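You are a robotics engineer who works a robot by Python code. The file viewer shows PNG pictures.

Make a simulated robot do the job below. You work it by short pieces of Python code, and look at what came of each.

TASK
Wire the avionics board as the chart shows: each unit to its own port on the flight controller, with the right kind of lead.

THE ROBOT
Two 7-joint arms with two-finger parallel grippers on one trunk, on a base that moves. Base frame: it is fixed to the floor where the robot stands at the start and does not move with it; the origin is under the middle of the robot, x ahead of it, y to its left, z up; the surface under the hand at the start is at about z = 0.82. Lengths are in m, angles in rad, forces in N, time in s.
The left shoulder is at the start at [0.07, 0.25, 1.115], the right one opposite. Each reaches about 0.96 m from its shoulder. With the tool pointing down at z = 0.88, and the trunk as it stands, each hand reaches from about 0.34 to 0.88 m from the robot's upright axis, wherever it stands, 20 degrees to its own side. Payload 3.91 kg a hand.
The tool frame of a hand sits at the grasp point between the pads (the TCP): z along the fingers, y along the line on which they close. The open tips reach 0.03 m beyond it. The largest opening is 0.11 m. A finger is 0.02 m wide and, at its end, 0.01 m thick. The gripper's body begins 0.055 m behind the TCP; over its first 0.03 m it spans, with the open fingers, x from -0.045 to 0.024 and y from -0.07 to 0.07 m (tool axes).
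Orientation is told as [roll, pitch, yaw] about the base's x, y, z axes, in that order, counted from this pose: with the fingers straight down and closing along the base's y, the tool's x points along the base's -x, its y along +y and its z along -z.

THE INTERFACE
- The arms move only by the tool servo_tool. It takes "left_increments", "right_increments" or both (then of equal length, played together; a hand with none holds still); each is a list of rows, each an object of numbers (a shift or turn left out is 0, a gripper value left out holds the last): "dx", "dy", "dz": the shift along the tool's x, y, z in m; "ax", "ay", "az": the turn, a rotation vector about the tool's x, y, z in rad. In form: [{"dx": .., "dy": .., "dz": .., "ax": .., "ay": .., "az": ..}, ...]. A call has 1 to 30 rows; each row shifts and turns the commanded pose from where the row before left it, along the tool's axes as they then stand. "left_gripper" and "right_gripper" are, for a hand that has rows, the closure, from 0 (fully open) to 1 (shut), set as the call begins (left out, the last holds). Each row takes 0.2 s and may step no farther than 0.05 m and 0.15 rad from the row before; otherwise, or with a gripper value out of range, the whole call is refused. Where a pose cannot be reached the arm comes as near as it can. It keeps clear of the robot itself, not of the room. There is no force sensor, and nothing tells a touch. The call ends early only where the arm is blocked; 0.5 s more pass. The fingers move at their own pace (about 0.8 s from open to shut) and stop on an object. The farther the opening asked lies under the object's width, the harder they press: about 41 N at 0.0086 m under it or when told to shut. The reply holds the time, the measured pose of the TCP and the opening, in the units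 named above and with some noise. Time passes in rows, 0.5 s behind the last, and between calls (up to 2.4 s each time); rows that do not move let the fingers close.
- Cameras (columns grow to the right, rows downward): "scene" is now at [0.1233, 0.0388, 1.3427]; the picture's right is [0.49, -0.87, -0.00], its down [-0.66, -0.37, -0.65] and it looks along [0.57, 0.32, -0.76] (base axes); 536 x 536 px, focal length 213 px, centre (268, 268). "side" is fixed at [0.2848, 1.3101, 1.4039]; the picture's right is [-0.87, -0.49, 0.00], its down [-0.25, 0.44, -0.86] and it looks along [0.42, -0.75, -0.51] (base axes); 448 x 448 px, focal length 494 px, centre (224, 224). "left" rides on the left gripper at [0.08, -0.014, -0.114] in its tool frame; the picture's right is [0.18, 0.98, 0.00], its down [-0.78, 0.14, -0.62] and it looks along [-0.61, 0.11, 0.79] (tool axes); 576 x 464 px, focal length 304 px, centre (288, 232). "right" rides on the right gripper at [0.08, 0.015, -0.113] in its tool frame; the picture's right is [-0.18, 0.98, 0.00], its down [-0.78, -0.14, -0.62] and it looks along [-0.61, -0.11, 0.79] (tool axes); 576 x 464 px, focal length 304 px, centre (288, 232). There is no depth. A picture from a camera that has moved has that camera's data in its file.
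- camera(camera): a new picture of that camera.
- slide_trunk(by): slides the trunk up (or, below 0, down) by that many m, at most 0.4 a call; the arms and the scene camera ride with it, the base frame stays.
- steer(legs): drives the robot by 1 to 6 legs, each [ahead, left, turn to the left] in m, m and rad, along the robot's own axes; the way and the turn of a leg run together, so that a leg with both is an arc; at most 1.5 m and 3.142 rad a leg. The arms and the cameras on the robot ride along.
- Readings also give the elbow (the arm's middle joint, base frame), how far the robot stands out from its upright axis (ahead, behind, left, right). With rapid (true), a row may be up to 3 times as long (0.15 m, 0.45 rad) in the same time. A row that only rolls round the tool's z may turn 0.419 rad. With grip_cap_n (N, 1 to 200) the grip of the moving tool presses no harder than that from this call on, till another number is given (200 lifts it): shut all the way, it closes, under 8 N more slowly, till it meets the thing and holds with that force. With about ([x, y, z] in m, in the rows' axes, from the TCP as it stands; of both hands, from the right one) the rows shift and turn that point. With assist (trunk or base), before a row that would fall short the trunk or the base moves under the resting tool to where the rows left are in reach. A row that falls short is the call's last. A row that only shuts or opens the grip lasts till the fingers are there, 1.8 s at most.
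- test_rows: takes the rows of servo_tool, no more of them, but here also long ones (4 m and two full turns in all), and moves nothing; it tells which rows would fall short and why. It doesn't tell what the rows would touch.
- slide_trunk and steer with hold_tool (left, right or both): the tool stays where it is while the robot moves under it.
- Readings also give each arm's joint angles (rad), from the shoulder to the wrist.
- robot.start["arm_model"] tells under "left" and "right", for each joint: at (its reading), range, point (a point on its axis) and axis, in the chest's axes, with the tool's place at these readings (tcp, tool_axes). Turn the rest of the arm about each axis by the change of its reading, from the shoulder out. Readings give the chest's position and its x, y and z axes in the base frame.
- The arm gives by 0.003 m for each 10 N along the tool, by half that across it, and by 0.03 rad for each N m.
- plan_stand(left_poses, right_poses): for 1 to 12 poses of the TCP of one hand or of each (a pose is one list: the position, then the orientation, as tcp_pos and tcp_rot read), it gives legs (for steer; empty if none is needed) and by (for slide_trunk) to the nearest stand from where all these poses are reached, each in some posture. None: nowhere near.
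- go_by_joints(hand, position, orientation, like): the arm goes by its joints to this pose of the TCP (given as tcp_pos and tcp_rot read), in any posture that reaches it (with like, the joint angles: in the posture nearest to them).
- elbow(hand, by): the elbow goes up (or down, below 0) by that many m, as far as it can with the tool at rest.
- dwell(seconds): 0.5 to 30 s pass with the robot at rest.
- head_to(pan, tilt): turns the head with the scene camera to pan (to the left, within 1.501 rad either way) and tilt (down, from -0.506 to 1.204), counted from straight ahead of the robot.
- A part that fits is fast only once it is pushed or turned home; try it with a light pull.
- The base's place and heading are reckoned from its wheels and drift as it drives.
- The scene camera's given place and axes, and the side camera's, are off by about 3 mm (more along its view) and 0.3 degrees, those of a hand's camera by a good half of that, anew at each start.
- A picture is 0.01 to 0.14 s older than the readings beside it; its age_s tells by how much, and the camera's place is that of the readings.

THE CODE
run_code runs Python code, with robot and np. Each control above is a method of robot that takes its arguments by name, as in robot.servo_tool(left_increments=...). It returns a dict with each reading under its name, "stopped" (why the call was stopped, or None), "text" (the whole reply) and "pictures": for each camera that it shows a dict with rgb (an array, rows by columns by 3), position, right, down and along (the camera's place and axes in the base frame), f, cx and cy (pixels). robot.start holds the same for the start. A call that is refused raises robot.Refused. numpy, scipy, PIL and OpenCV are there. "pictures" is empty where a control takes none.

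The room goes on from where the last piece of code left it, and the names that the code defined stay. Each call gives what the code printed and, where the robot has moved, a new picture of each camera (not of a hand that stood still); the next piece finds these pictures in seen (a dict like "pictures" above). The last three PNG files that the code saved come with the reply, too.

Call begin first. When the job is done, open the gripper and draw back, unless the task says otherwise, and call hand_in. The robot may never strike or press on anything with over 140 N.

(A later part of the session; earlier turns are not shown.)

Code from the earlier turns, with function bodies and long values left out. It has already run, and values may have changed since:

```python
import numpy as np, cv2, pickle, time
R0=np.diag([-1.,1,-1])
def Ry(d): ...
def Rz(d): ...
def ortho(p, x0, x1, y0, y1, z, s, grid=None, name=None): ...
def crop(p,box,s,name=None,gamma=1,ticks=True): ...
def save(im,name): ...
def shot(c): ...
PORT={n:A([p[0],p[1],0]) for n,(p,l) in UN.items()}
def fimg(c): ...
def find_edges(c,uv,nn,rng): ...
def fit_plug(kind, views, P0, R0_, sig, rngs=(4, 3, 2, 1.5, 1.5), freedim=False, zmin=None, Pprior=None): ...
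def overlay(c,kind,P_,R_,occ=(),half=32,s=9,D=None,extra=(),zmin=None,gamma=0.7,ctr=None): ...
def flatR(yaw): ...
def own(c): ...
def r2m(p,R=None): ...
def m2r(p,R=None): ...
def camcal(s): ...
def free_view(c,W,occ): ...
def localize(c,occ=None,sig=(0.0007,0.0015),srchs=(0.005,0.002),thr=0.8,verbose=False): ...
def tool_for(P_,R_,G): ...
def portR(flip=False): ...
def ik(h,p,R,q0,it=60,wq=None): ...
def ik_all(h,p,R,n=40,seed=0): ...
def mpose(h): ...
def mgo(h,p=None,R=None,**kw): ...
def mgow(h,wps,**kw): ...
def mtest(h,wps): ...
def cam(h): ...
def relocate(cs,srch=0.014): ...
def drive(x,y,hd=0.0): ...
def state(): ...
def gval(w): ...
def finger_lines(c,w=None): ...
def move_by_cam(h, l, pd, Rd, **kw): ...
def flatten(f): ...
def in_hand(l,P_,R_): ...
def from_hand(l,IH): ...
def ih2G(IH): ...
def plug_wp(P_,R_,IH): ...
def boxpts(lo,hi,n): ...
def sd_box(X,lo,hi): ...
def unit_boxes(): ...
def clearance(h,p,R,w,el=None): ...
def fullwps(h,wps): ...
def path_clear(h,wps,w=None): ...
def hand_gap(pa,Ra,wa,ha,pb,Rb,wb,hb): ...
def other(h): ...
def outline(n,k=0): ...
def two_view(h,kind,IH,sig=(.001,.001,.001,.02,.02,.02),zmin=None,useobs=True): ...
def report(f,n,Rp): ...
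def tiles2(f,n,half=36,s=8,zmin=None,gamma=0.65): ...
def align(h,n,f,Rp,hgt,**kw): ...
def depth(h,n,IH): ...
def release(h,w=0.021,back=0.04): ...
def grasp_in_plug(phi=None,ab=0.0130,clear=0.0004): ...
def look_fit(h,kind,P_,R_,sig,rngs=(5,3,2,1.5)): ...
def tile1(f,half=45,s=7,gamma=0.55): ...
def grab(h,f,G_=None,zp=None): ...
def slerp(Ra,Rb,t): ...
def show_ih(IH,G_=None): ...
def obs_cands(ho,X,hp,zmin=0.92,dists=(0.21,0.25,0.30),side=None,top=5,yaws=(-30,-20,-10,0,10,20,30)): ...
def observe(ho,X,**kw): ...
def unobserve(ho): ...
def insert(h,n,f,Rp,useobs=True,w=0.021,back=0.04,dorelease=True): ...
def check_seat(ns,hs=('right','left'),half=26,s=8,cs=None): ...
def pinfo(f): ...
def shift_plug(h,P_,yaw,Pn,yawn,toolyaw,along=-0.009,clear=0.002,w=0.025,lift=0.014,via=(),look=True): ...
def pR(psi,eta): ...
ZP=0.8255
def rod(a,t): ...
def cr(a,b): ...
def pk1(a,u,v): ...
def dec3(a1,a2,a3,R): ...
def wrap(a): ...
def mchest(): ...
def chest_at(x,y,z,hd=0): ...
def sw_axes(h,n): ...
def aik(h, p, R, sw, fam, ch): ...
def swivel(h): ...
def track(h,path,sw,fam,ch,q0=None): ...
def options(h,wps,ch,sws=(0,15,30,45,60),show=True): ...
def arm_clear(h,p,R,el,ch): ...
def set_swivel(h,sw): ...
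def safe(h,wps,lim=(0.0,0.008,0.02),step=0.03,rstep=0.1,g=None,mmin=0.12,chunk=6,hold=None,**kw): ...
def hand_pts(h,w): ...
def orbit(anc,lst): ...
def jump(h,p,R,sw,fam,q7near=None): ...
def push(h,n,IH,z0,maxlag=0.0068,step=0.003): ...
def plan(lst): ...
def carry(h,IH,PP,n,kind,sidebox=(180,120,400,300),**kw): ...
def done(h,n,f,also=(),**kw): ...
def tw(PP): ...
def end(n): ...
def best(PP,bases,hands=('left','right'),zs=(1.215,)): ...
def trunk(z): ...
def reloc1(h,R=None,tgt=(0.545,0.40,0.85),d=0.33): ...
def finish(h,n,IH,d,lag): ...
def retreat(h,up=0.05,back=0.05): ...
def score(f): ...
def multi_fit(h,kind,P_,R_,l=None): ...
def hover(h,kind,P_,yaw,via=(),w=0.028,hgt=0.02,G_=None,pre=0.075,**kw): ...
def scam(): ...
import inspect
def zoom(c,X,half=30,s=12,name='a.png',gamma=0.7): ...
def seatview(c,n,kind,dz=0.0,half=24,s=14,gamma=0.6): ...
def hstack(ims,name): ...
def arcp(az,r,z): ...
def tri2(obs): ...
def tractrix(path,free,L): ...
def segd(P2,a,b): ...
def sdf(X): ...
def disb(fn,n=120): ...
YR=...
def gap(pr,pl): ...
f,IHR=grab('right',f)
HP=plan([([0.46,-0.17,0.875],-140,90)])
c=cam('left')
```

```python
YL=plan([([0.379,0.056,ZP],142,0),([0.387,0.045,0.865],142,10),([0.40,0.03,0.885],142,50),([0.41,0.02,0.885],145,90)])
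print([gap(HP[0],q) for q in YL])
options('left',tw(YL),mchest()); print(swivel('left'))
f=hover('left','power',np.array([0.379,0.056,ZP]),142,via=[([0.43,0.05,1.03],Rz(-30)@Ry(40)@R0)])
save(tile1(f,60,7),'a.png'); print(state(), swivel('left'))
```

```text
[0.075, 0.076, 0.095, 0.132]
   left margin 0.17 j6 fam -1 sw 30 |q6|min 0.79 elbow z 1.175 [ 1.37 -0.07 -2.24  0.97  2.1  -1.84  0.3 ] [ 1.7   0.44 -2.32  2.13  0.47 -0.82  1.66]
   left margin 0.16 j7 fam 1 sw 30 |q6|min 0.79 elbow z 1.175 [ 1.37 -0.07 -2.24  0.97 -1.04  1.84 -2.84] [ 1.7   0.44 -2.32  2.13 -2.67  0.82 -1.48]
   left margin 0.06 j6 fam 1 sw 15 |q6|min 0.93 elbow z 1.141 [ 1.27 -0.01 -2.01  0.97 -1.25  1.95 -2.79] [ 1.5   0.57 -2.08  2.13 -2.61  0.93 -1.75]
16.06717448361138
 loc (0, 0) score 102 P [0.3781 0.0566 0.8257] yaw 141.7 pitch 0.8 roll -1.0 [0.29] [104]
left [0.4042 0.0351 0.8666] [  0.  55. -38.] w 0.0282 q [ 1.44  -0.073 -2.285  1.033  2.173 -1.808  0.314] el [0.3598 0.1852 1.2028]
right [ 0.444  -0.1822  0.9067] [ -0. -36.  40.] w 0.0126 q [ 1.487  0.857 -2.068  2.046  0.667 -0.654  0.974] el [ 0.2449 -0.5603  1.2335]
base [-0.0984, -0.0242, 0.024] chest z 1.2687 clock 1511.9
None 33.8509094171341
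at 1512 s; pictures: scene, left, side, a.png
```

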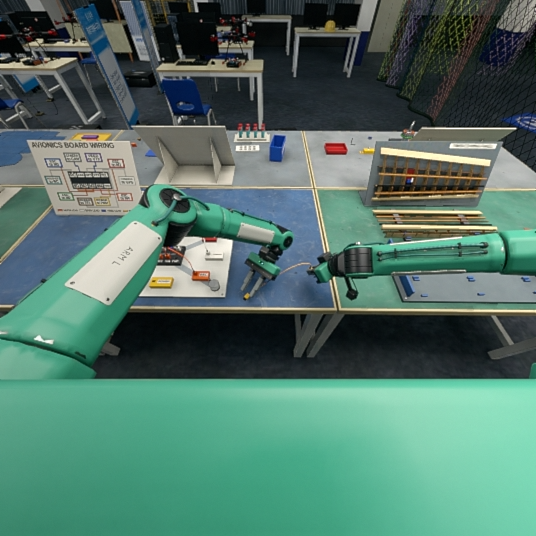

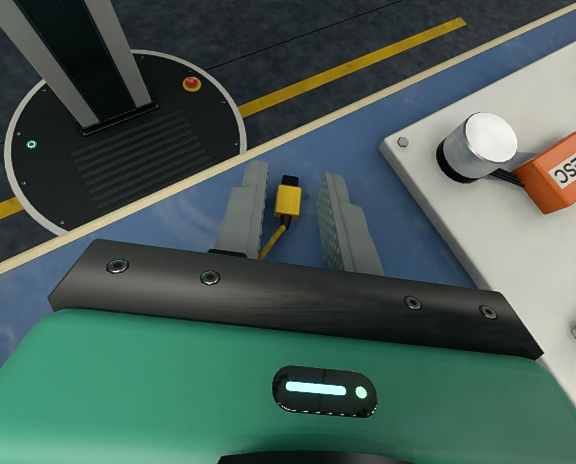

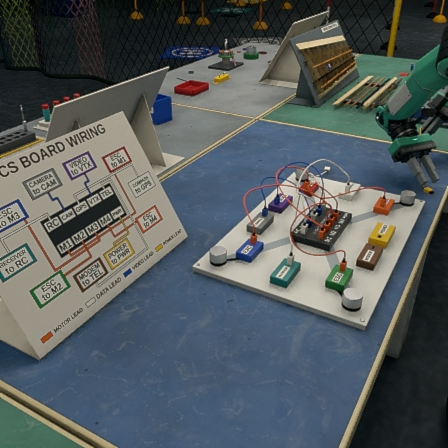

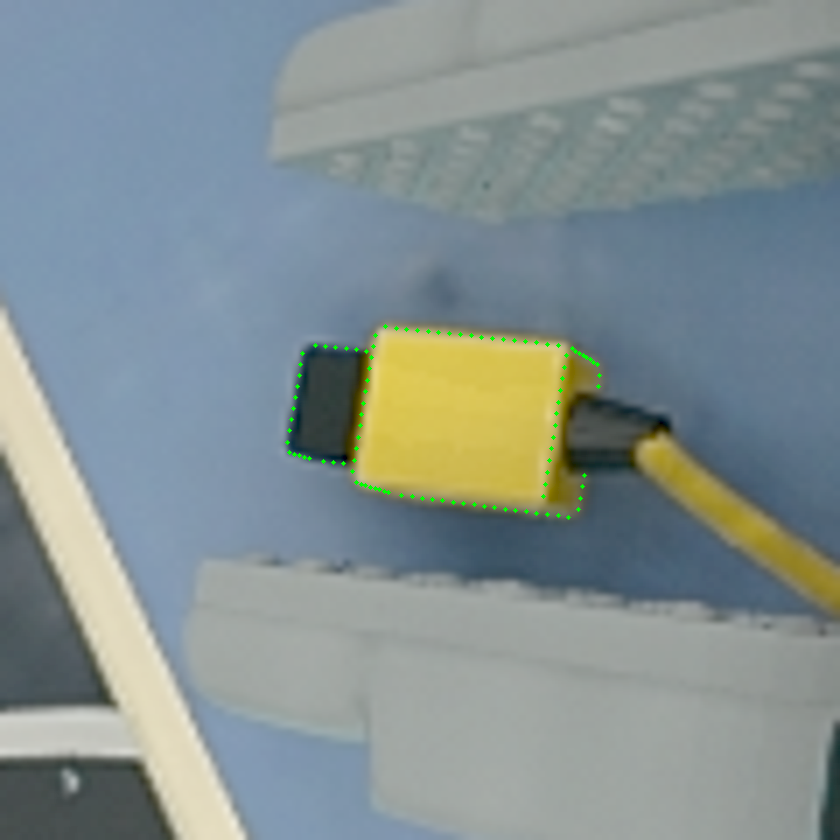

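```python
fL,IHL=grab('left',f,zp=0.8260)
safe('left',[plug_wp(p,R,IHL) for p,R in YL[1:]],step=0.015)
print(state())
```

```text
loc (0, 0, array([0., 0., 0.])) P [0.3798 0.0552 0.826 ] yaw 141.9 pitch 0.2 roll -0.1 [0.32] [105]
 at grasp off mm [-0.31 -0.24  0.74]
 width 0.013
 loc (0, 0, array([0., 0., 0.])) P [0.38   0.0551 0.826 ] yaw 141.7 pitch 0.3 roll 0.0 [0.32] [54]
  plug off nominal grip (u,w,a) mm [-0.88  0.06 -0.3 ] turn deg [0.27 0.17 0.1 ]
left [0.3916 0.032  0.9187] [  0. -35. -35.] w 0.013 q [ 1.525  0.543 -2.126  2.136  0.508 -0.925  1.454] el [0.3166 0.4199 1.2465]
right [ 0.4453 -0.1806  0.9083] [ -0. -36.  40.] w 0.0126 q [ 1.478  0.855 -2.068  2.039  0.66  -0.649  0.977] el [ 0.2444 -0.5602  1.2369]
base [-0.0984, -0.0242, 0.024] chest z 1.2724 clock 1521.9
None
at 1522 s; pictures: scene, left, side, a.png
```

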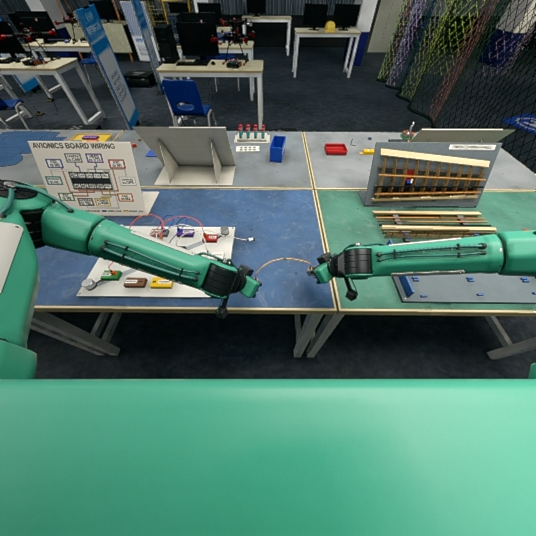

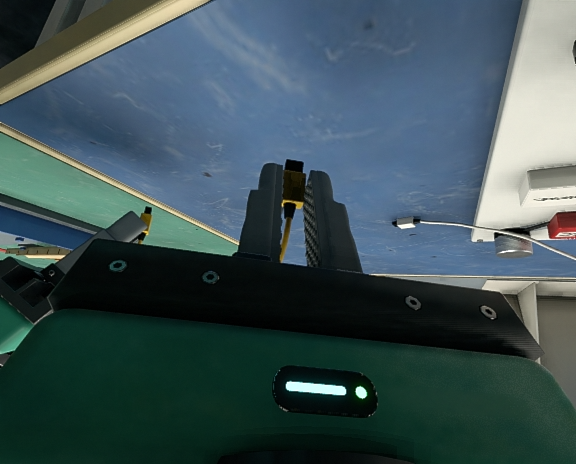

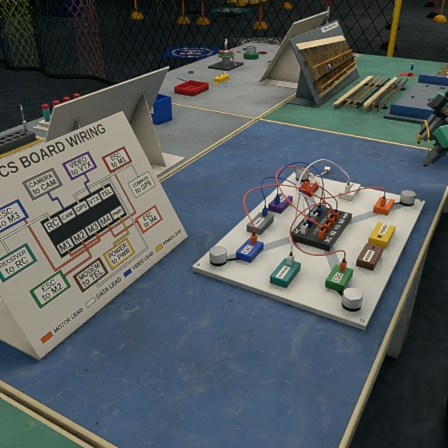

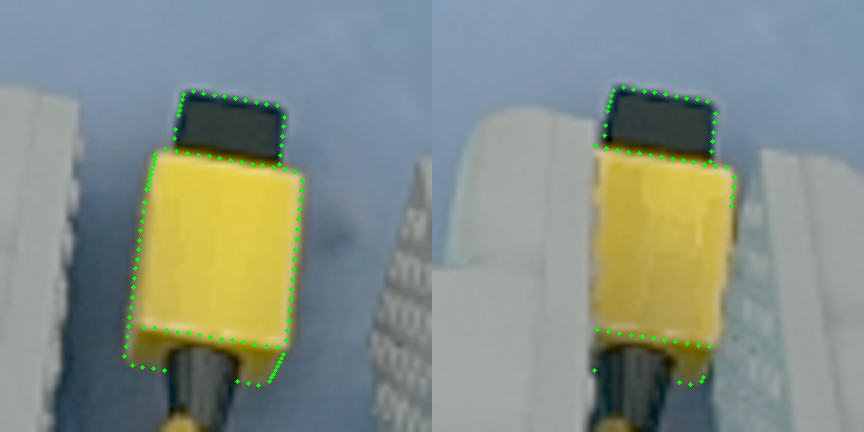

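```python
def pm(h,IH_,lst,**kw): safe(h,[plug_wp(p,R,IH_) for p,R in plan(lst)],**kw)
pm('right',IHR,[([0.42,-0.13,0.92],-145,90)],step=0.02)
pm('left',IHL,[([0.41,0.02,0.965],145,90)],step=0.02)
pm('right',IHR,[([0.42,-0.13,0.965],-145,90)],step=0.02)
drive(-0.11,0.435)
print(state())
relocate([cam('left'),cam('right')],srch=0.016)
print(state())
```

```text
None [-0.1114, 0.4274, 0.012]
left [0.387  0.4779 0.9969] [  0. -35. -36.] w 0.013 q [ 1.707  0.571 -2.08   2.234  0.717 -0.949  1.401] el [0.3101 0.8756 1.3068]
right [0.3964 0.3061 0.9974] [  0. -35.  34.] w 0.0126 q [ 1.592  0.826 -1.962  2.265  0.75  -0.93   1.141] el [ 0.2455 -0.1035  1.2675]
base [-0.1114, 0.4274, 0.012] chest z 1.2693 clock 1528.5
None
(15, 0.04, array([-0.26, -3.9 , -0.09, -0.17, -0.13, -0.05]), ['CAMERA', 'FC', 'MODEM', 'POWER', 'RECEIVER', 'green', 'orange'])
(18, 0.07, array([-0.72, -2.83,  0.26,  1.44,  0.13, -2.88]), ['COMPASS', 'FC', 'MODEM', 'POWER', 'RECEIVER', 'VIDEO', 'green', 'orange', 'red'])
WOFF {'d': array([ 0.0041, -0.0151,  0.0001]), 'yaw': np.float64(-1.2132047765192768)}
left [0.3868 0.4745 0.9969] [  0. -35. -36.] w 0.013 q [ 1.707  0.571 -2.08   2.234  0.717 -0.949  1.401] el [0.3105 0.8723 1.3068]
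right [0.396  0.3027 0.9974] [  0. -35.  34.] w 0.0126 q [ 1.592  0.826 -1.962  2.265  0.75  -0.93   1.141] el [ 0.2445 -0.1067  1.2675]
base [-0.1114, 0.4274, 0.012] chest z 1.2693 clock 1528.5
None
at 1528 s; pictures: scene, right, left, side
```

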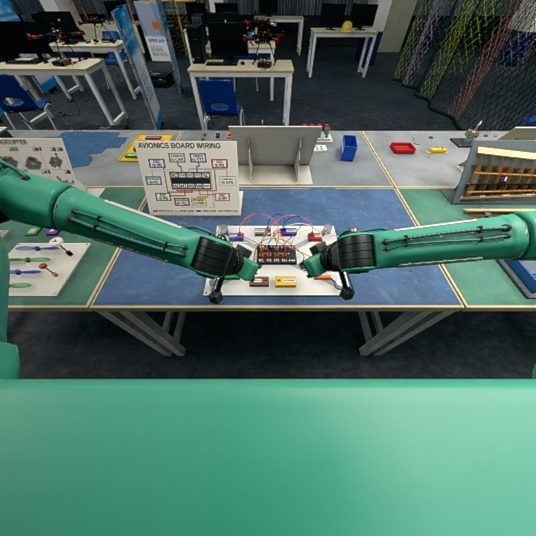

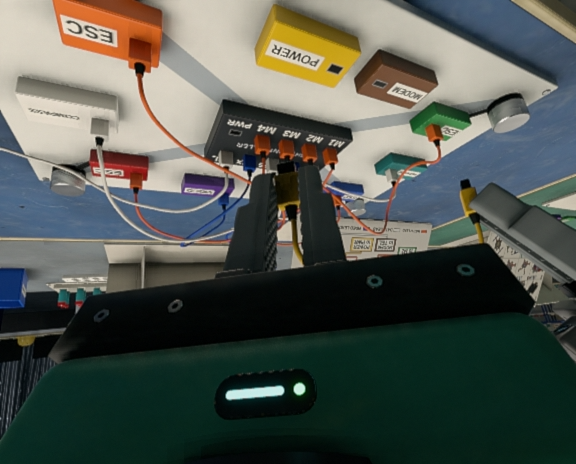

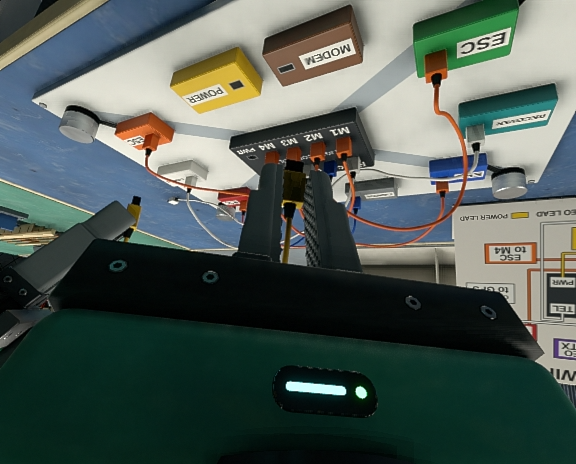

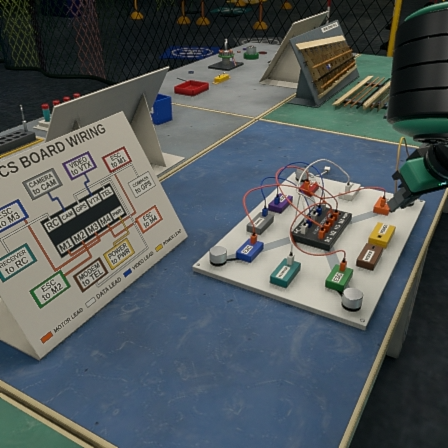

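```python
pm('left',IHL,[([0.43,0.478,0.955],145,90)],step=0.02)
pm('right',IHR,[([0.46,0.329,0.93],-180,90)],step=0.02)
pm('left',IHL,[([0.462,0.478,0.925],145,90)],step=0.02)
pm('right',IHR,[([0.495,0.329,0.876],-180,90),([0.52,0.329,0.871],-180,90)],step=0.012)
f=carry('right',IHR,end('PWR')[:1],'PWR','power')
crop(cam('left'),(120,60,400,280),4,'a.png')
```

```text
left [0.4437 0.4896 0.9581] [  1. -35. -35.] w 0.013 q [ 1.66   0.578 -2.121  2.063  0.705 -0.815  1.311] el [0.3108 0.8788 1.2884]
right [0.5135 0.3283 0.9027] [  0. -35.  -0.] w 0.0126 q [ 1.368  0.513 -1.874  1.81   0.623 -1.176  1.62 ] el [ 0.3075 -0.0079  1.1889]
base [-0.1114, 0.4273, 0.01] chest z 1.2681 clock 1536.1
 loc [(6, 0.03, array([-0.39,  0.96, -0.16,  1.22,  0.77, -0.69]))] rms [0.47] n [53]
 front-port mm [-0.9   1.12 20.88] tip [-0.72  1.12 13.38] tilt deg [ 0.01 -1.39  0.21]
  plug off nominal grip (u,w,a) mm [-0.25 -0.06 -0.2 ] turn deg [ 0.16 -0.85 -0.15]
at 1536 s; pictures: scene, right, left, side, b.png, a.png
```

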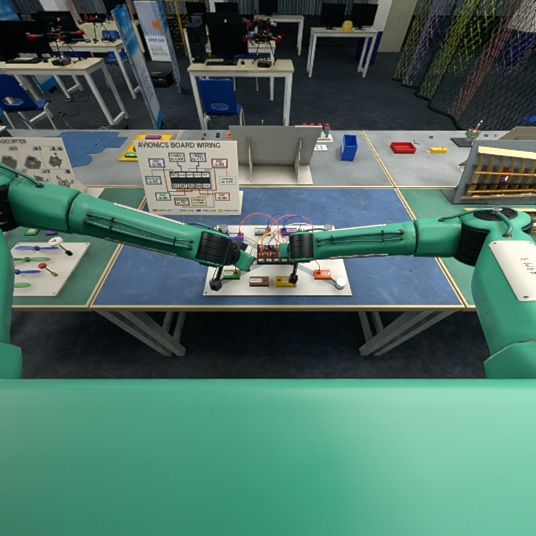

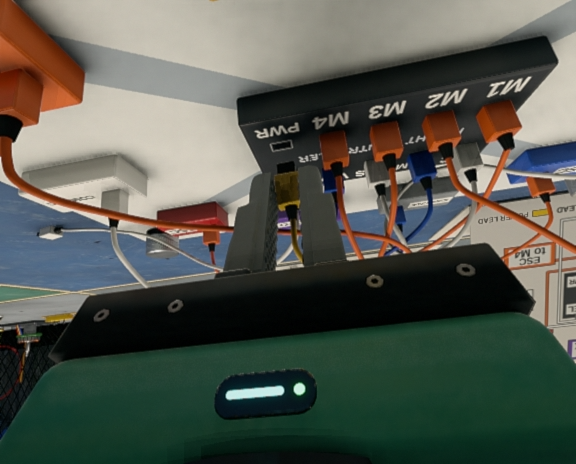

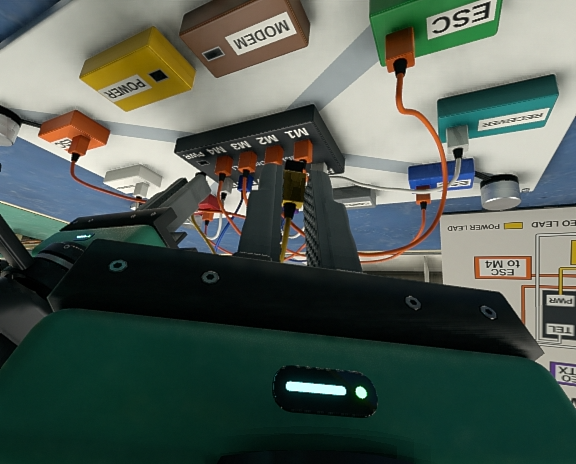

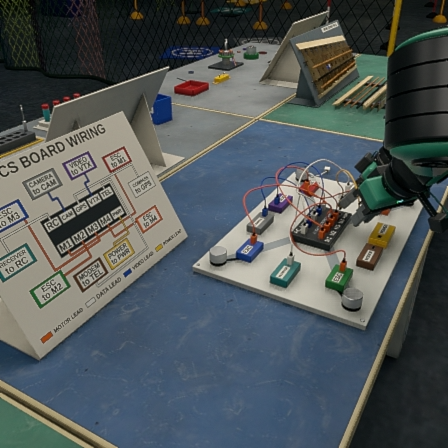

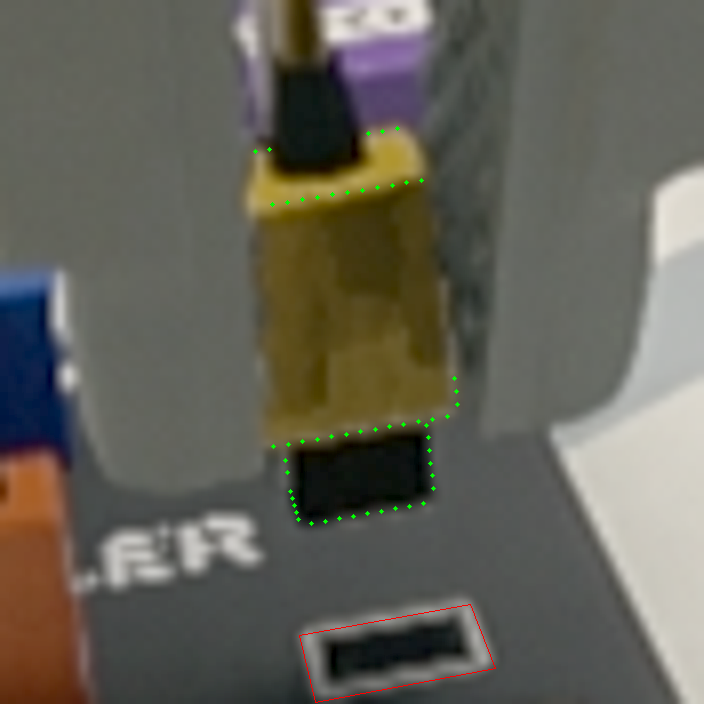

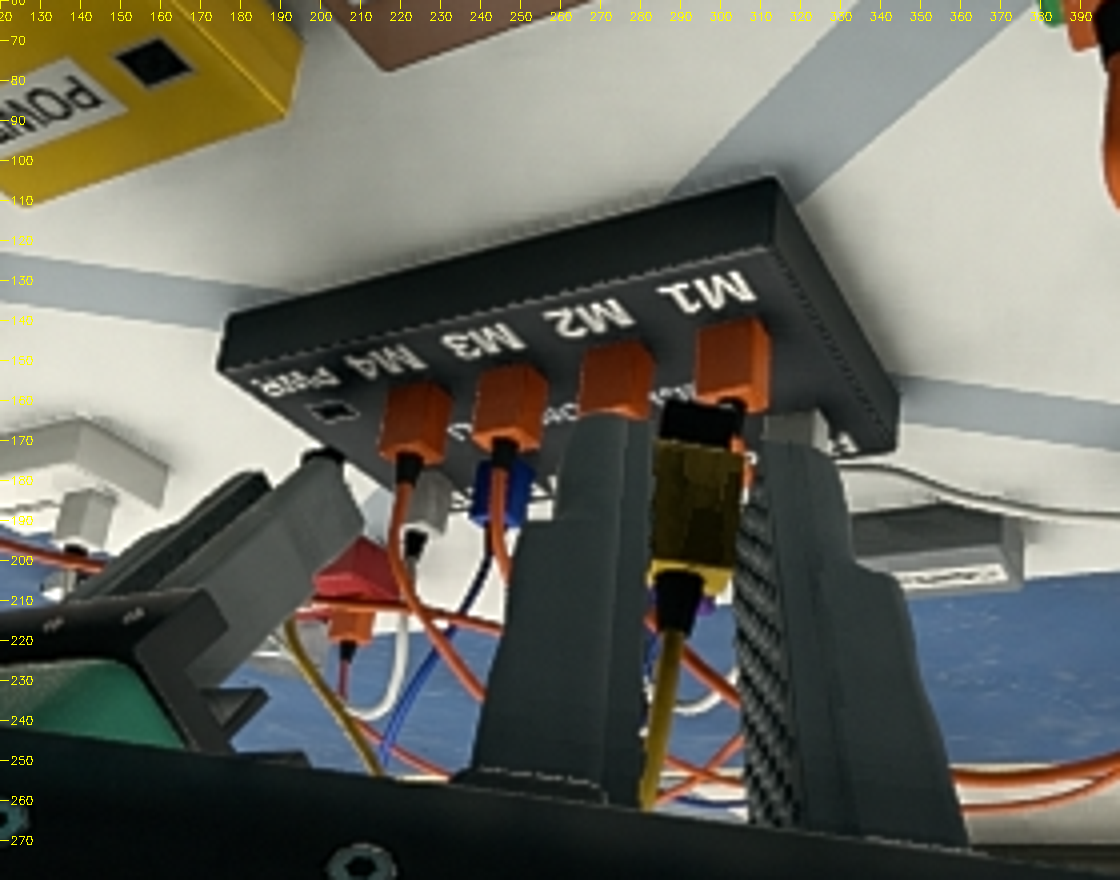

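```python
ok,f2=done('right','PWR',f,also=['M4'],w=0.0185)
print(ok); print(state())
```

```text
loc [(6, 0.04, array([ 0.42,  1.17,  0.58,  0.57, -0.6 ,  0.07]))] rms [0.42] n [50]
 front-port mm [-0.23  0.16  9.4 ] tip [-0.21  0.16  1.9 ] tilt deg [-0.02 -0.17 -0.22]
  plug off nominal grip (u,w,a) mm [-0.26  0.16 -0.  ] turn deg [ 0.19 -0.91 -0.11]
    (6.4, [0.2, 0.34, 7.04], 8)
    (3.4, [0.11, 0.37, 5.81], 9)
    (0.4, [0.2, 0.36, 4.13], 7)
    (-2.6, [0.19, 0.36, 0.67], 6)
    (-4.1, [0.19, 0.36, -0.16], 7)
    (-5.6, [0.13, 0.34, -0.29], 7)
    (-7.1, [0.2, 0.39, -0.31], 5)
    (-7.9, [0.17, 0.4, -0.38], 7)
 loc [(7, 0.31, array([-0.18,  0.4 ,  1.  ,  0.2 ,  0.05,  1.16]))] rms [0.39] n [19]
 front-port mm [ 0.18  0.48 -0.3 ] tip [ 0.25  0.44 -7.8 ] tilt deg [-0.26 -0.6  -0.06]
  plug off nominal grip (u,w,a) mm [-0.26  0.23 -0.08] turn deg [ 0.19 -0.91 -0.1 ]
 unloaded [ 0.12  0.35 -0.33]
True
[(7, 0.05)]
PWR [-0.04  0.01 -0.05] [0.54] [53]
M4 [-0.05  0.12  0.37] [0.58] [50]
True
left [0.4432 0.4895 0.9582] [  1. -35. -35.] w 0.013 q [ 1.662  0.578 -2.121  2.063  0.705 -0.815  1.311] el [0.3111 0.8768 1.2863]
right [0.4937 0.3269 0.9143] [  0. -34.  -0.] w 0.0187 q [ 1.391  0.532 -1.878  1.876  0.653 -1.218  1.635] el [ 0.3068 -0.0139  1.1961]
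base [-0.1114, 0.4273, 0.01] chest z 1.2686 clock 1551.2
None
at 1551 s; pictures: scene, right, side, a.png, b.png
```

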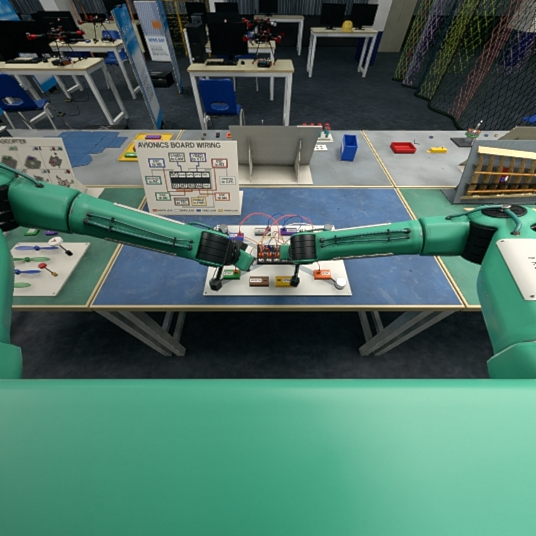

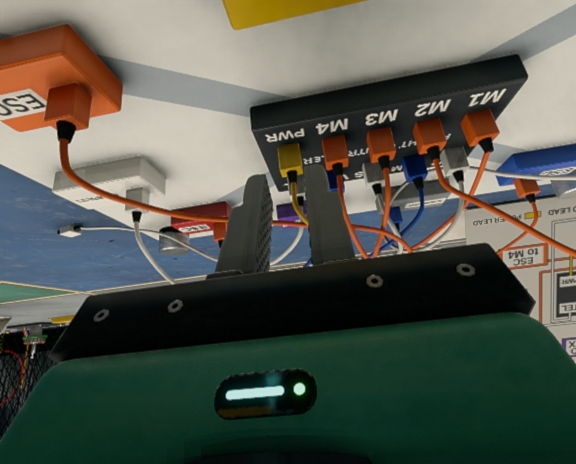

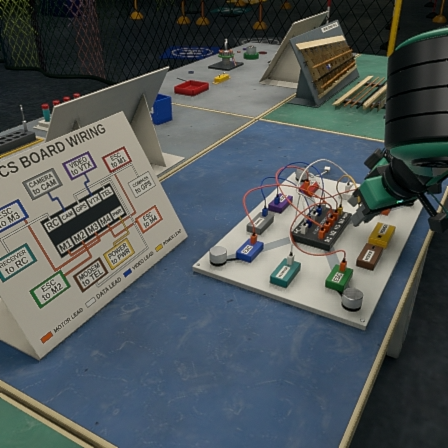

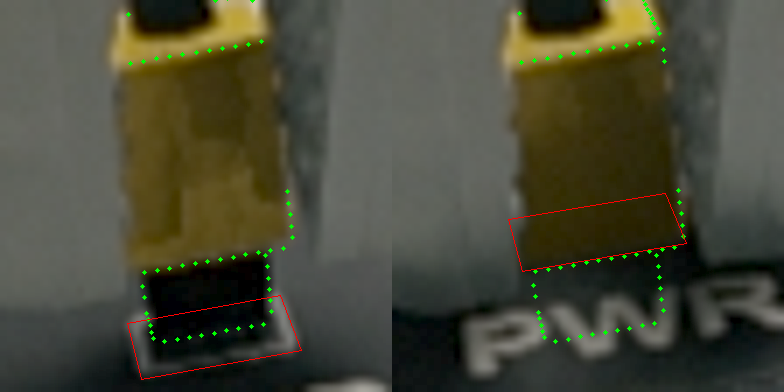

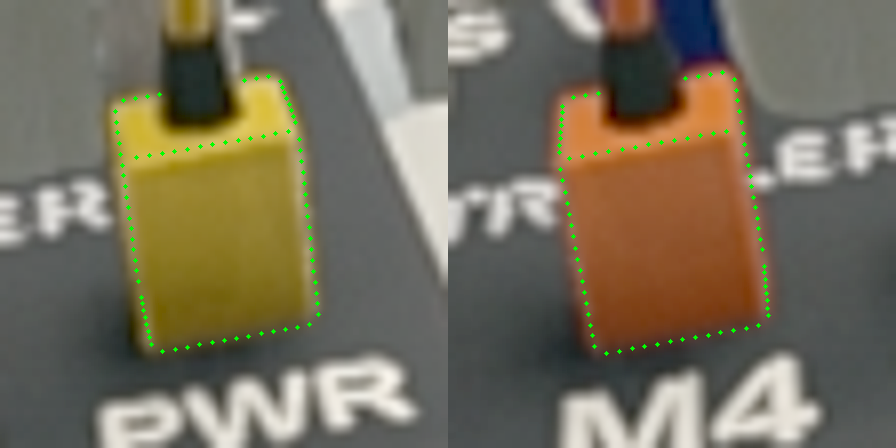

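```python
p,R=mpose('right')
safe('right',[(p+[-0.035,-0.005,0.025],R),(p+[-0.05,-0.04,0.09],R),([0.43,0.10,1.10],Ry(-10)@R0),([0.44,0.02,1.14],Ry(5)@R0)])
mgo('right',g=0)
PW=plan([([0.44,0.43,0.925],165,90),([0.431,0.382,0.90],180,90)])+end('POWER')
f=carry('left',IHL,PW[:-1],'POWER','power')
sd=shot('side'); crop(sd,(280,150,420,290),7,'a.png')
```

```text
left [0.4087 0.3799 0.9055] [  0. -35.  -0.] w 0.013 q [ 1.393  0.171 -1.981  1.868  0.646 -1.407  1.957] el [0.3571 0.721  1.1976]
right [0.4384 0.0178 1.1397] [ 0.  5. -0.] w 0.1094 q [ 1.812  1.136 -1.728  1.775  1.737 -1.679  0.627] el [ 0.1407 -0.183   1.316 ]
base [-0.1114, 0.4273, 0.01] chest z 1.2749 clock 1561.6
 loc [(8, 0.07, array([ 1.26,  1.79, -0.7 ,  0.43,  0.4 ,  1.11]))] rms [0.38] n [54]
 front-port mm [ 1.24  1.14 21.25] tip [ 1.35  1.16 13.75] tilt deg [ 0.2  -0.85  0.25]
  plug off nominal grip (u,w,a) mm [-1.05  0.29 -0.15] turn deg [ 0.04 -0.56  0.05]
at 1562 s; pictures: scene, right, left, side, b.png, a.png
```

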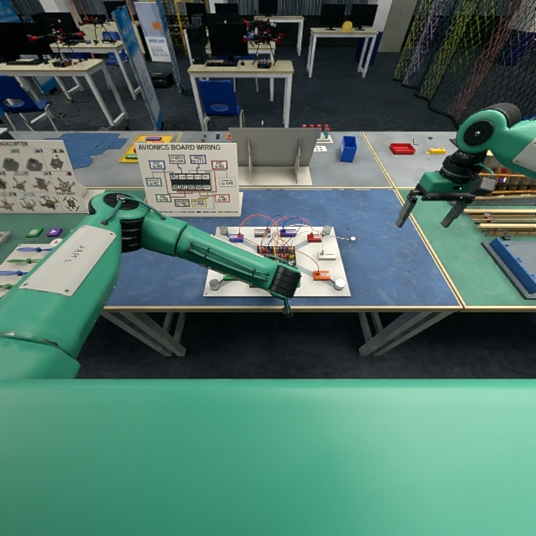

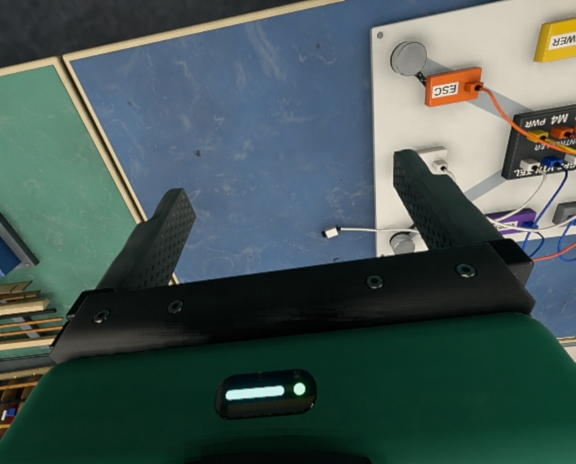

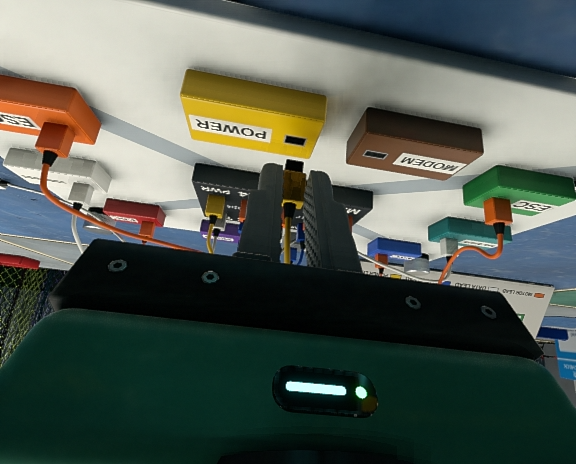

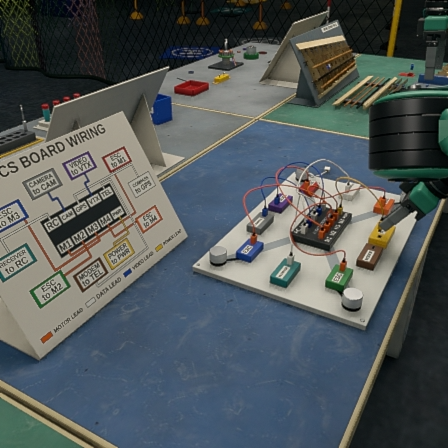

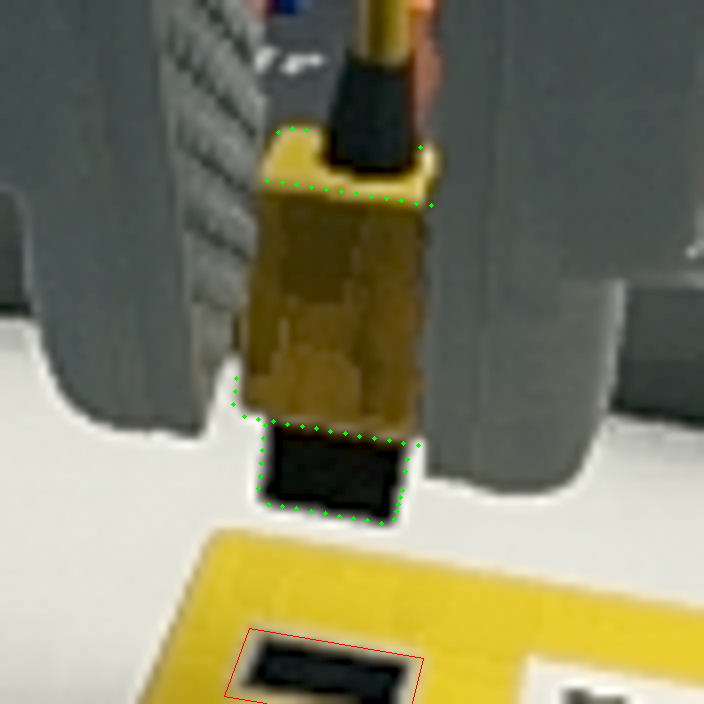

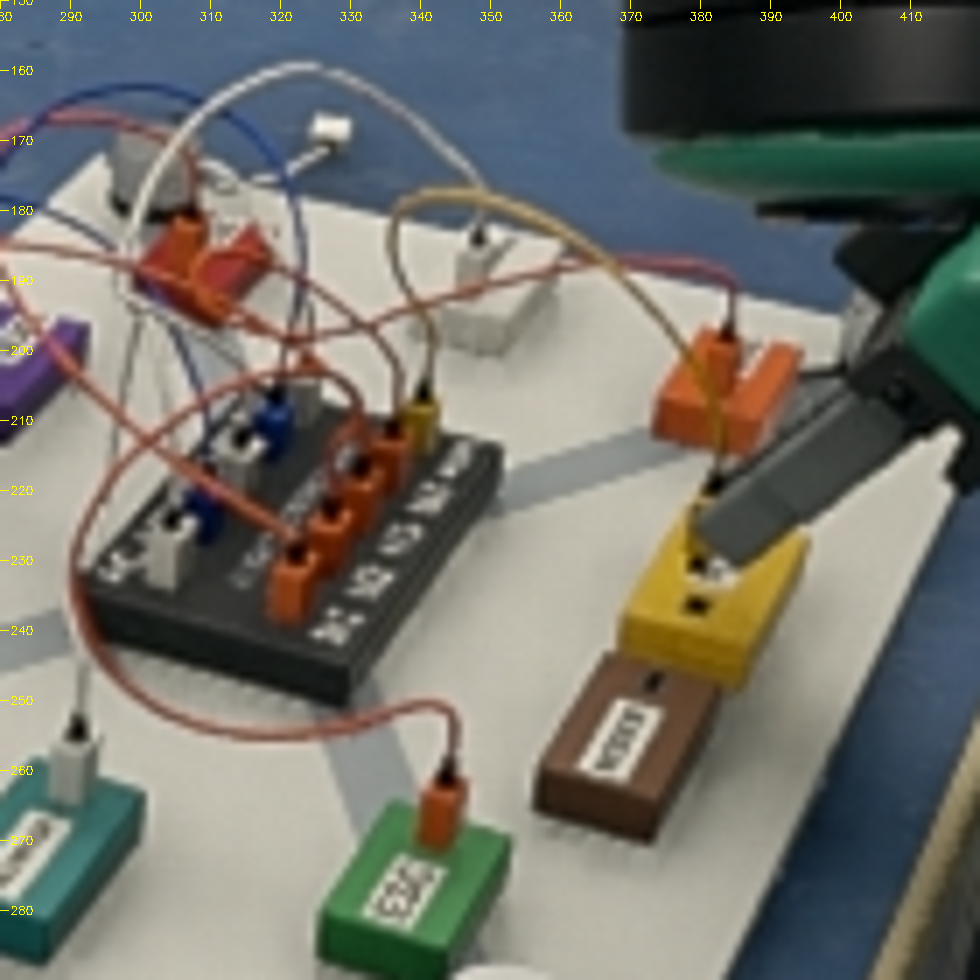

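```python
ok,f2=done('left','POWER',f,also=['PWR'])
print(ok); print(state())
```

```text
loc [(7, 0.09, array([ 0.6 ,  1.58, -0.03,  0.83, -0.14,  0.38]))] rms [0.41] n [54]
 front-port mm [-0.09 -0.31  9.41] tip [-0.14 -0.31  1.91] tilt deg [ 0.01  0.34 -0.19]
  plug off nominal grip (u,w,a) mm [-1.05  0.2  -0.17] turn deg [-0.07 -0.55  0.02]
    (6.4, [0.18, -0.88, 6.92], 7)
    (3.4, [0.16, -0.3, 5.11], 6)
    (0.4, [0.16, -0.35, 3.68], 7)
    (-2.6, [0.19, -0.28, 0.41], 6)
    (-4.1, [0.16, -0.32, -0.15], 6)
    (-5.6, [0.15, -0.36, -0.25], 5)
    (-7.1, [0.11, -0.33, -0.26], 5)
 loc [(5, 0.05, array([ 0.31,  0.69,  0.42,  0.52, -0.43,  0.71]))] rms [0.44] n [18]
 front-port mm [ 0.12 -0.4  -0.24] tip [ 0.2  -0.41 -7.73] tilt deg [-0.02 -0.69 -0.1 ]
  plug off nominal grip (u,w,a) mm [-1.05  0.13 -0.2 ] turn deg [-0.06 -0.56  0.01]
 unloaded [ 0.15 -0.38 -0.24]
True
[(10, 0.11)]
POWER [ 0.06 -0.32 -0.76] [0.48] [56]
PWR [-0.01  0.09 -0.14] [0.52] [54]
True
left [0.386  0.3793 0.9155] [ -0. -34.  -0.] w 0.0206 q [ 1.396  0.175 -1.965  1.934  0.665 -1.447  1.984] el [0.3569 0.7227 1.1984]
right [0.4387 0.0179 1.1416] [0. 5. 0.] w 0.1094 q [ 1.81   1.136 -1.728  1.775  1.735 -1.677  0.627] el [ 0.1398 -0.1804  1.3158]
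base [-0.1114, 0.4273, 0.01] chest z 1.2754 clock 1576.7
None
at 1577 s; pictures: scene, left, side, a.png, b.png
```

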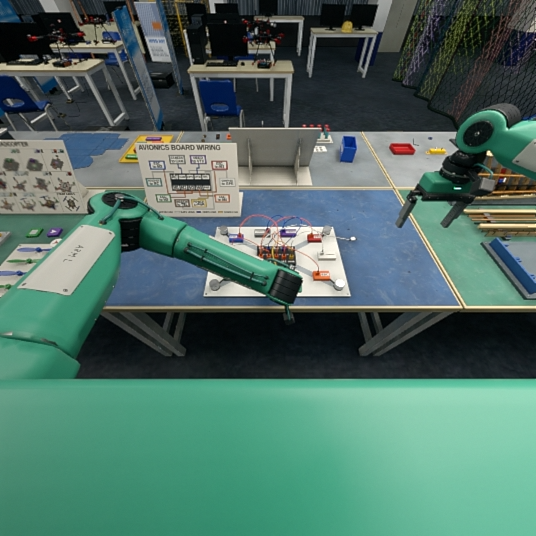

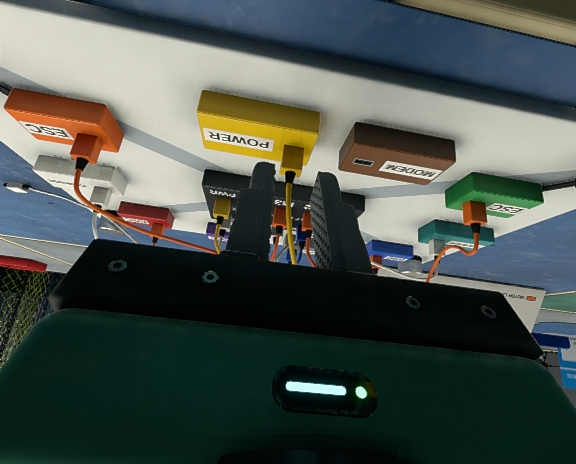

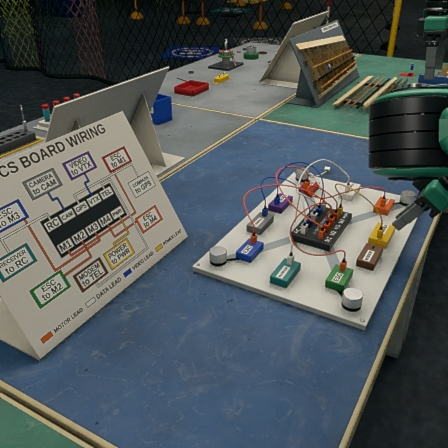

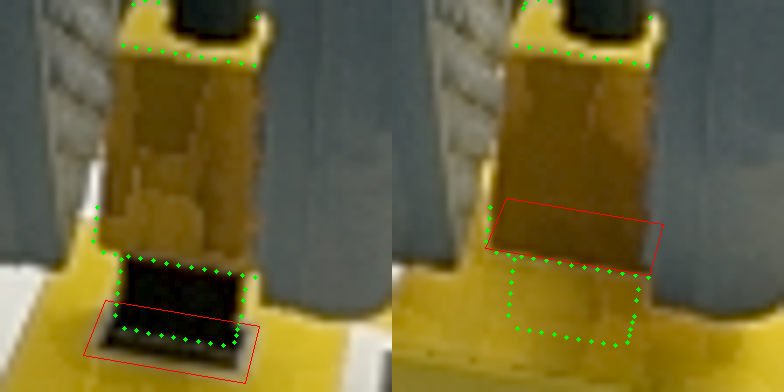

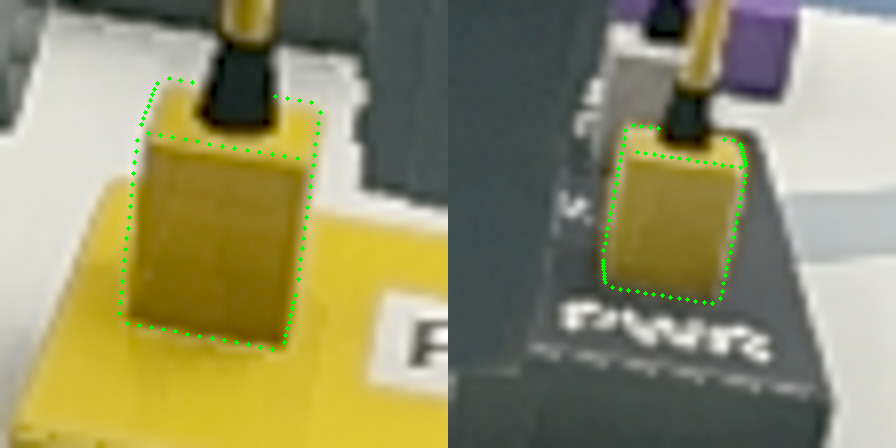

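```python
p,R=mpose('left')
safe('left',[(p+[-0.015,0,0.03],R),([0.40,0.45,1.03],Ry(-20)@R0),([0.47,0.52,1.14],Ry(5)@R0)])
mgo('left',g=0)
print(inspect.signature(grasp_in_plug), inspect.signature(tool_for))
TELp=np.array(PORT['TEL'])
for az in (-90,-85,-80,-74,-68):
    boot=TELp[:2]+0.275*np.array([np.cos(np.radians(az)),np.sin(np.radians(az))])
    row=[]
    for yw in (-180,-165,-150,-90,-75,-60,-45,-30,-15):
        fr=boot+0.024*np.array([np.cos(np.radians(yw)),np.sin(np.radians(yw))])
        p,R=tw(plan([([*fr,ZP],yw,0)]))[0]; cl_=clearance('right',p,R,0.028)
        row.append(f"{yw}:{cl_['body'][0]*1000:.0f}")
    print(az,np.round(boot,3),' '.join(row))
```

```text
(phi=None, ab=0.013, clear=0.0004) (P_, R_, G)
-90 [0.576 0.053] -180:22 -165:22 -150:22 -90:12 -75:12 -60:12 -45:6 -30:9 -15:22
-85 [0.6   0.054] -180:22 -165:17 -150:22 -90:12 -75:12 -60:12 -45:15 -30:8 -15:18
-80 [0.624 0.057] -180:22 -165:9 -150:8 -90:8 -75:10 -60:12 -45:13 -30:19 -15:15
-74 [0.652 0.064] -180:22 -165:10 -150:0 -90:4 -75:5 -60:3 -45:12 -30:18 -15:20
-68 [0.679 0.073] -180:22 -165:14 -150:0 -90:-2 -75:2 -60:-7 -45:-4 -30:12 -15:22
at 1581 s; pictures: scene, left, side
```

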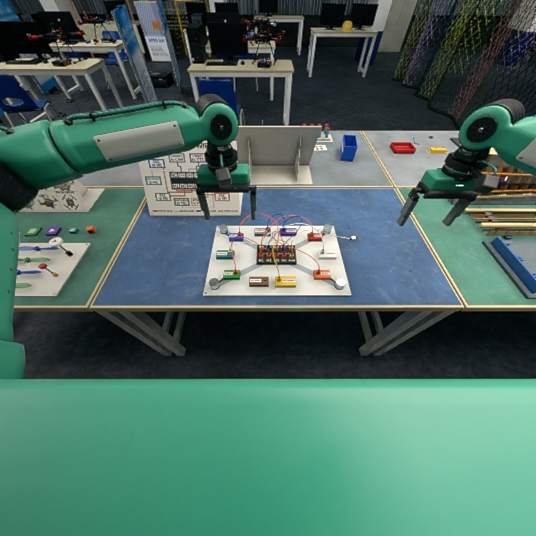

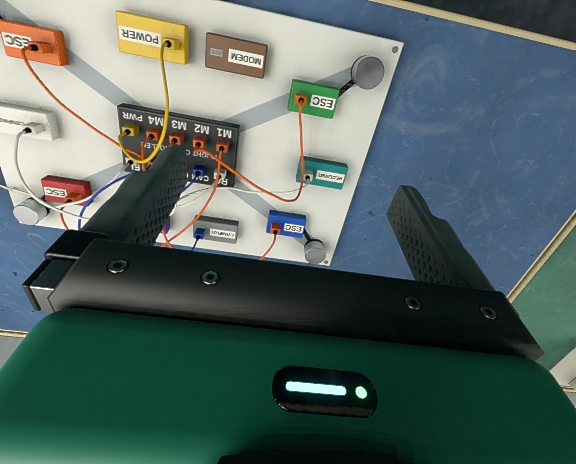

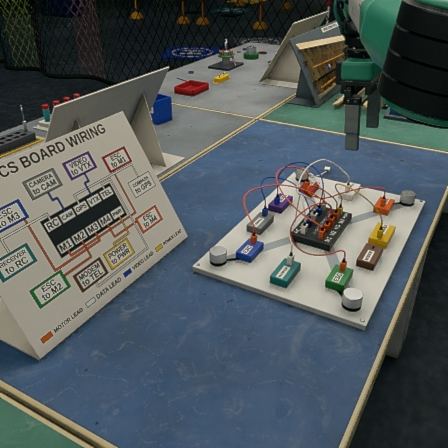

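```python
PMo=plan([([0.656,0.044,ZP],-42,0),([0.65,0.06,0.90],-45,12),([0.63,0.16,1.02],-100,55),([0.56,0.27,1.07],-160,85),([0.48,0.37,1.03],-180,90),([0.44,0.42,0.96],-180,90),([0.432,0.43,0.90],-180,90)])+end('MODEM')
print(clearance('right',*tw(PMo)[0],0.028))
best(PMo,[(x,y) for x in (-0.12,-0.08,-0.04) for y in (0.25,0.33,0.43)],hands=('right',),zs=(1.27,))
```

```text
{'finger': (0.0003, 'table'), 'body': (0.013, 'board'), 'arm': (0.0335, 'COMPASS')}
(-0.12, 0.25) 1.27 right  | m 0.25 j2 fam -1 sw 0 q6 1.25 ez 1.10 n2
(-0.12, 0.33) 1.27 right  | m 0.45 j6 fam -1 sw 0 q6 1.23 ez 1.10 n3
(-0.12, 0.43) 1.27 right  | m 0.49 j3 fam -1 sw 15 q6 0.98 ez 1.15 n3
(-0.08, 0.25) 1.27 right  | m 0.24 j2 fam -1 sw 0 q6 1.28 ez 1.10 n2
(-0.08, 0.33) 1.27 right  | m 0.40 j6 fam -1 sw 0 q6 1.26 ez 1.10 n3
(-0.08, 0.43) 1.27 right  | m 0.39 j4 fam -1 sw 0 q6 1.20 ez 1.10 n3
(-0.04, 0.25) 1.27 right  | m 0.22 j2 fam -1 sw 0 q6 1.31 ez 1.10 n2
(-0.04, 0.33) 1.27 right  | m 0.34 j6 fam -1 sw 0 q6 1.28 ez 1.10 n3
(-0.04, 0.43) 1.27 right  | m 0.29 j4 fam -1 sw 0 q6 1.23 ez 1.10 n3
at 1581 s; pictures: none, as the robot has not moved
```

```python
safe('left',[([0.45,0.66,1.15],Ry(5)@R0)])
drive(-0.06,0.35)
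safe('right',[([0.52,0.18,1.14],Ry(5)@R0)])
relocate([cam('left'),cam('right')])
safe('left',[([0.42,0.80,1.16],Ry(5)@R0)])
safe('right',[([0.62,0.09,1.06],Rz(50)@R0),([0.66,0.07,0.99],Rz(100)@R0)],g=gval(0.05))
c=localize(cam('right')); print(c['loc'])
ortho(c,0.60,0.72,0.0,0.14,0.8305,6000,0.01,'a.png')
```

```text
None [-0.0609, 0.3525, 0.028]
(16, 0.04, array([ 1.69, -0.11, -0.33,  1.36,  1.99, -1.56]), ['FC', 'MODEM', 'RECEIVER', 'blue', 'green'])
(13, 0.07, array([ 0.02,  1.62, -0.07,  0.07,  0.25, -1.51]), ['CAMERA', 'COMPASS', 'FC', 'orange', 'red'])
WOFF {'d': array([ 0.0044, -0.0142,  0.0001]), 'yaw': np.float64(-1.3009987178524467)}
(1, 0.1, array([ 0.57, -0.02, -0.04, -0.07, -0.67, -0.57]), ['red'])
at 1596 s; pictures: scene, right, left, side, a.png
```

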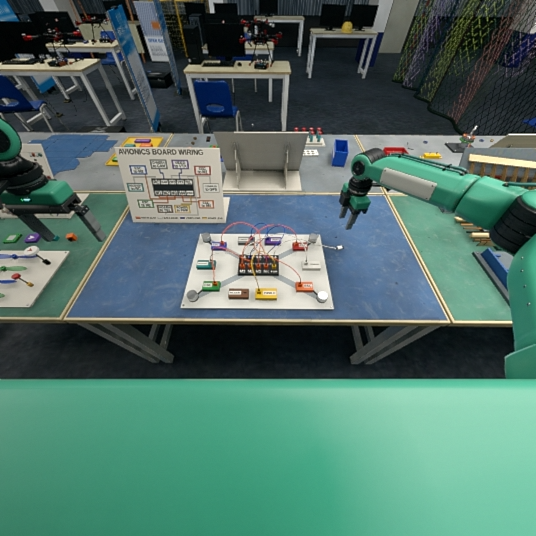

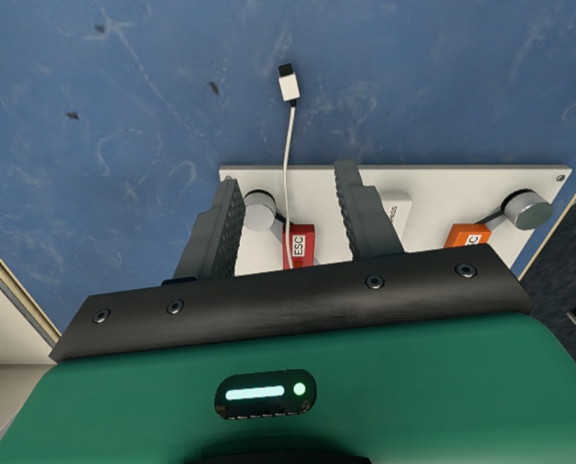

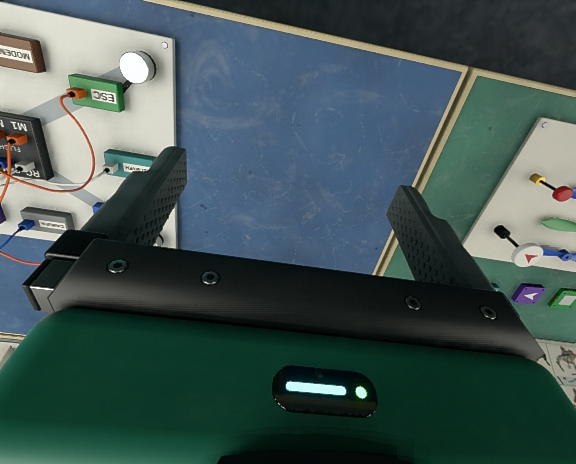

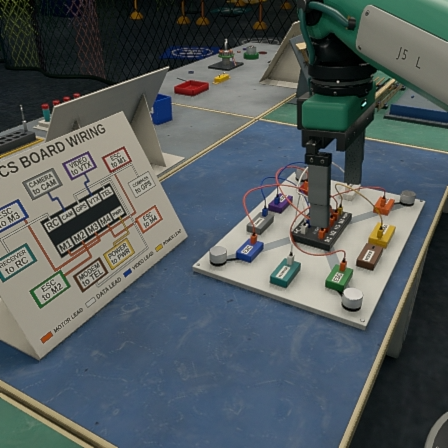

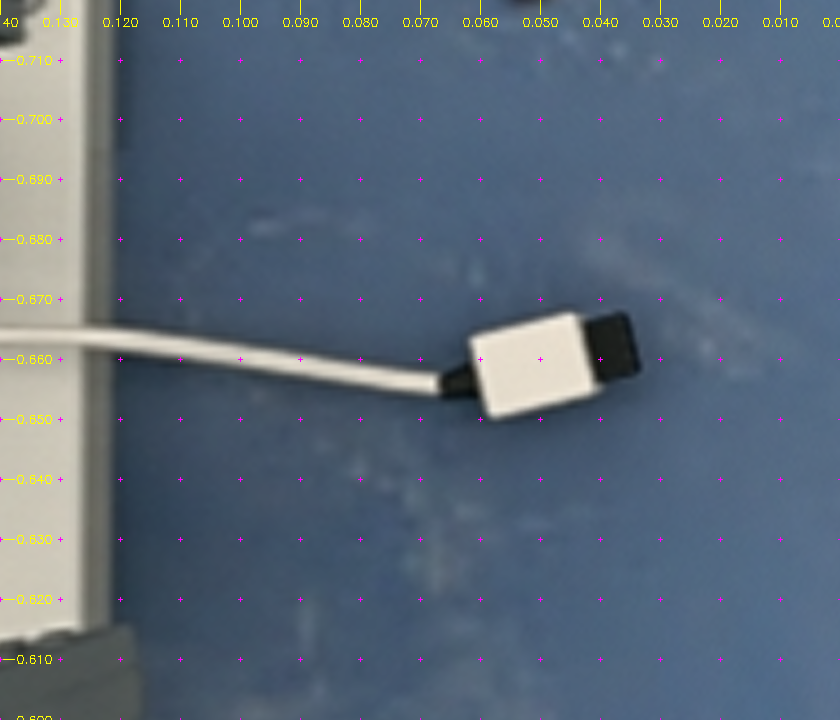

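```python
t=shift_plug('right',np.array([0.661,0.0425,ZP]),-76,np.array([0.652,0.042,ZP]),-42,104)
save(t,'a.png')
c=localize(cam('right')); ortho(c,0.60,0.72,0.0,0.14,0.8305,6000,0.01,'b.png'); print(state())
```

```text
width 0.0126
left [0.4222 0.7995 1.1577] [-0.  5. -0.] w 0.1095 q [ 1.588  1.339 -1.386  1.929  1.696 -1.824  0.607] el [0.1214 0.9847 1.2796]
right [0.6433 0.0452 0.9128] [  0.   0. 138.] w 0.0247 q [ 1.388  0.667 -1.714  1.223  1.513 -1.279 -1.836] el [ 0.3287 -0.1278  1.2093]
base [-0.061, 0.3527, 0.028] chest z 1.2738 clock 1609.5
None
at 1609 s; pictures: scene, right, side, a.png, b.png
```

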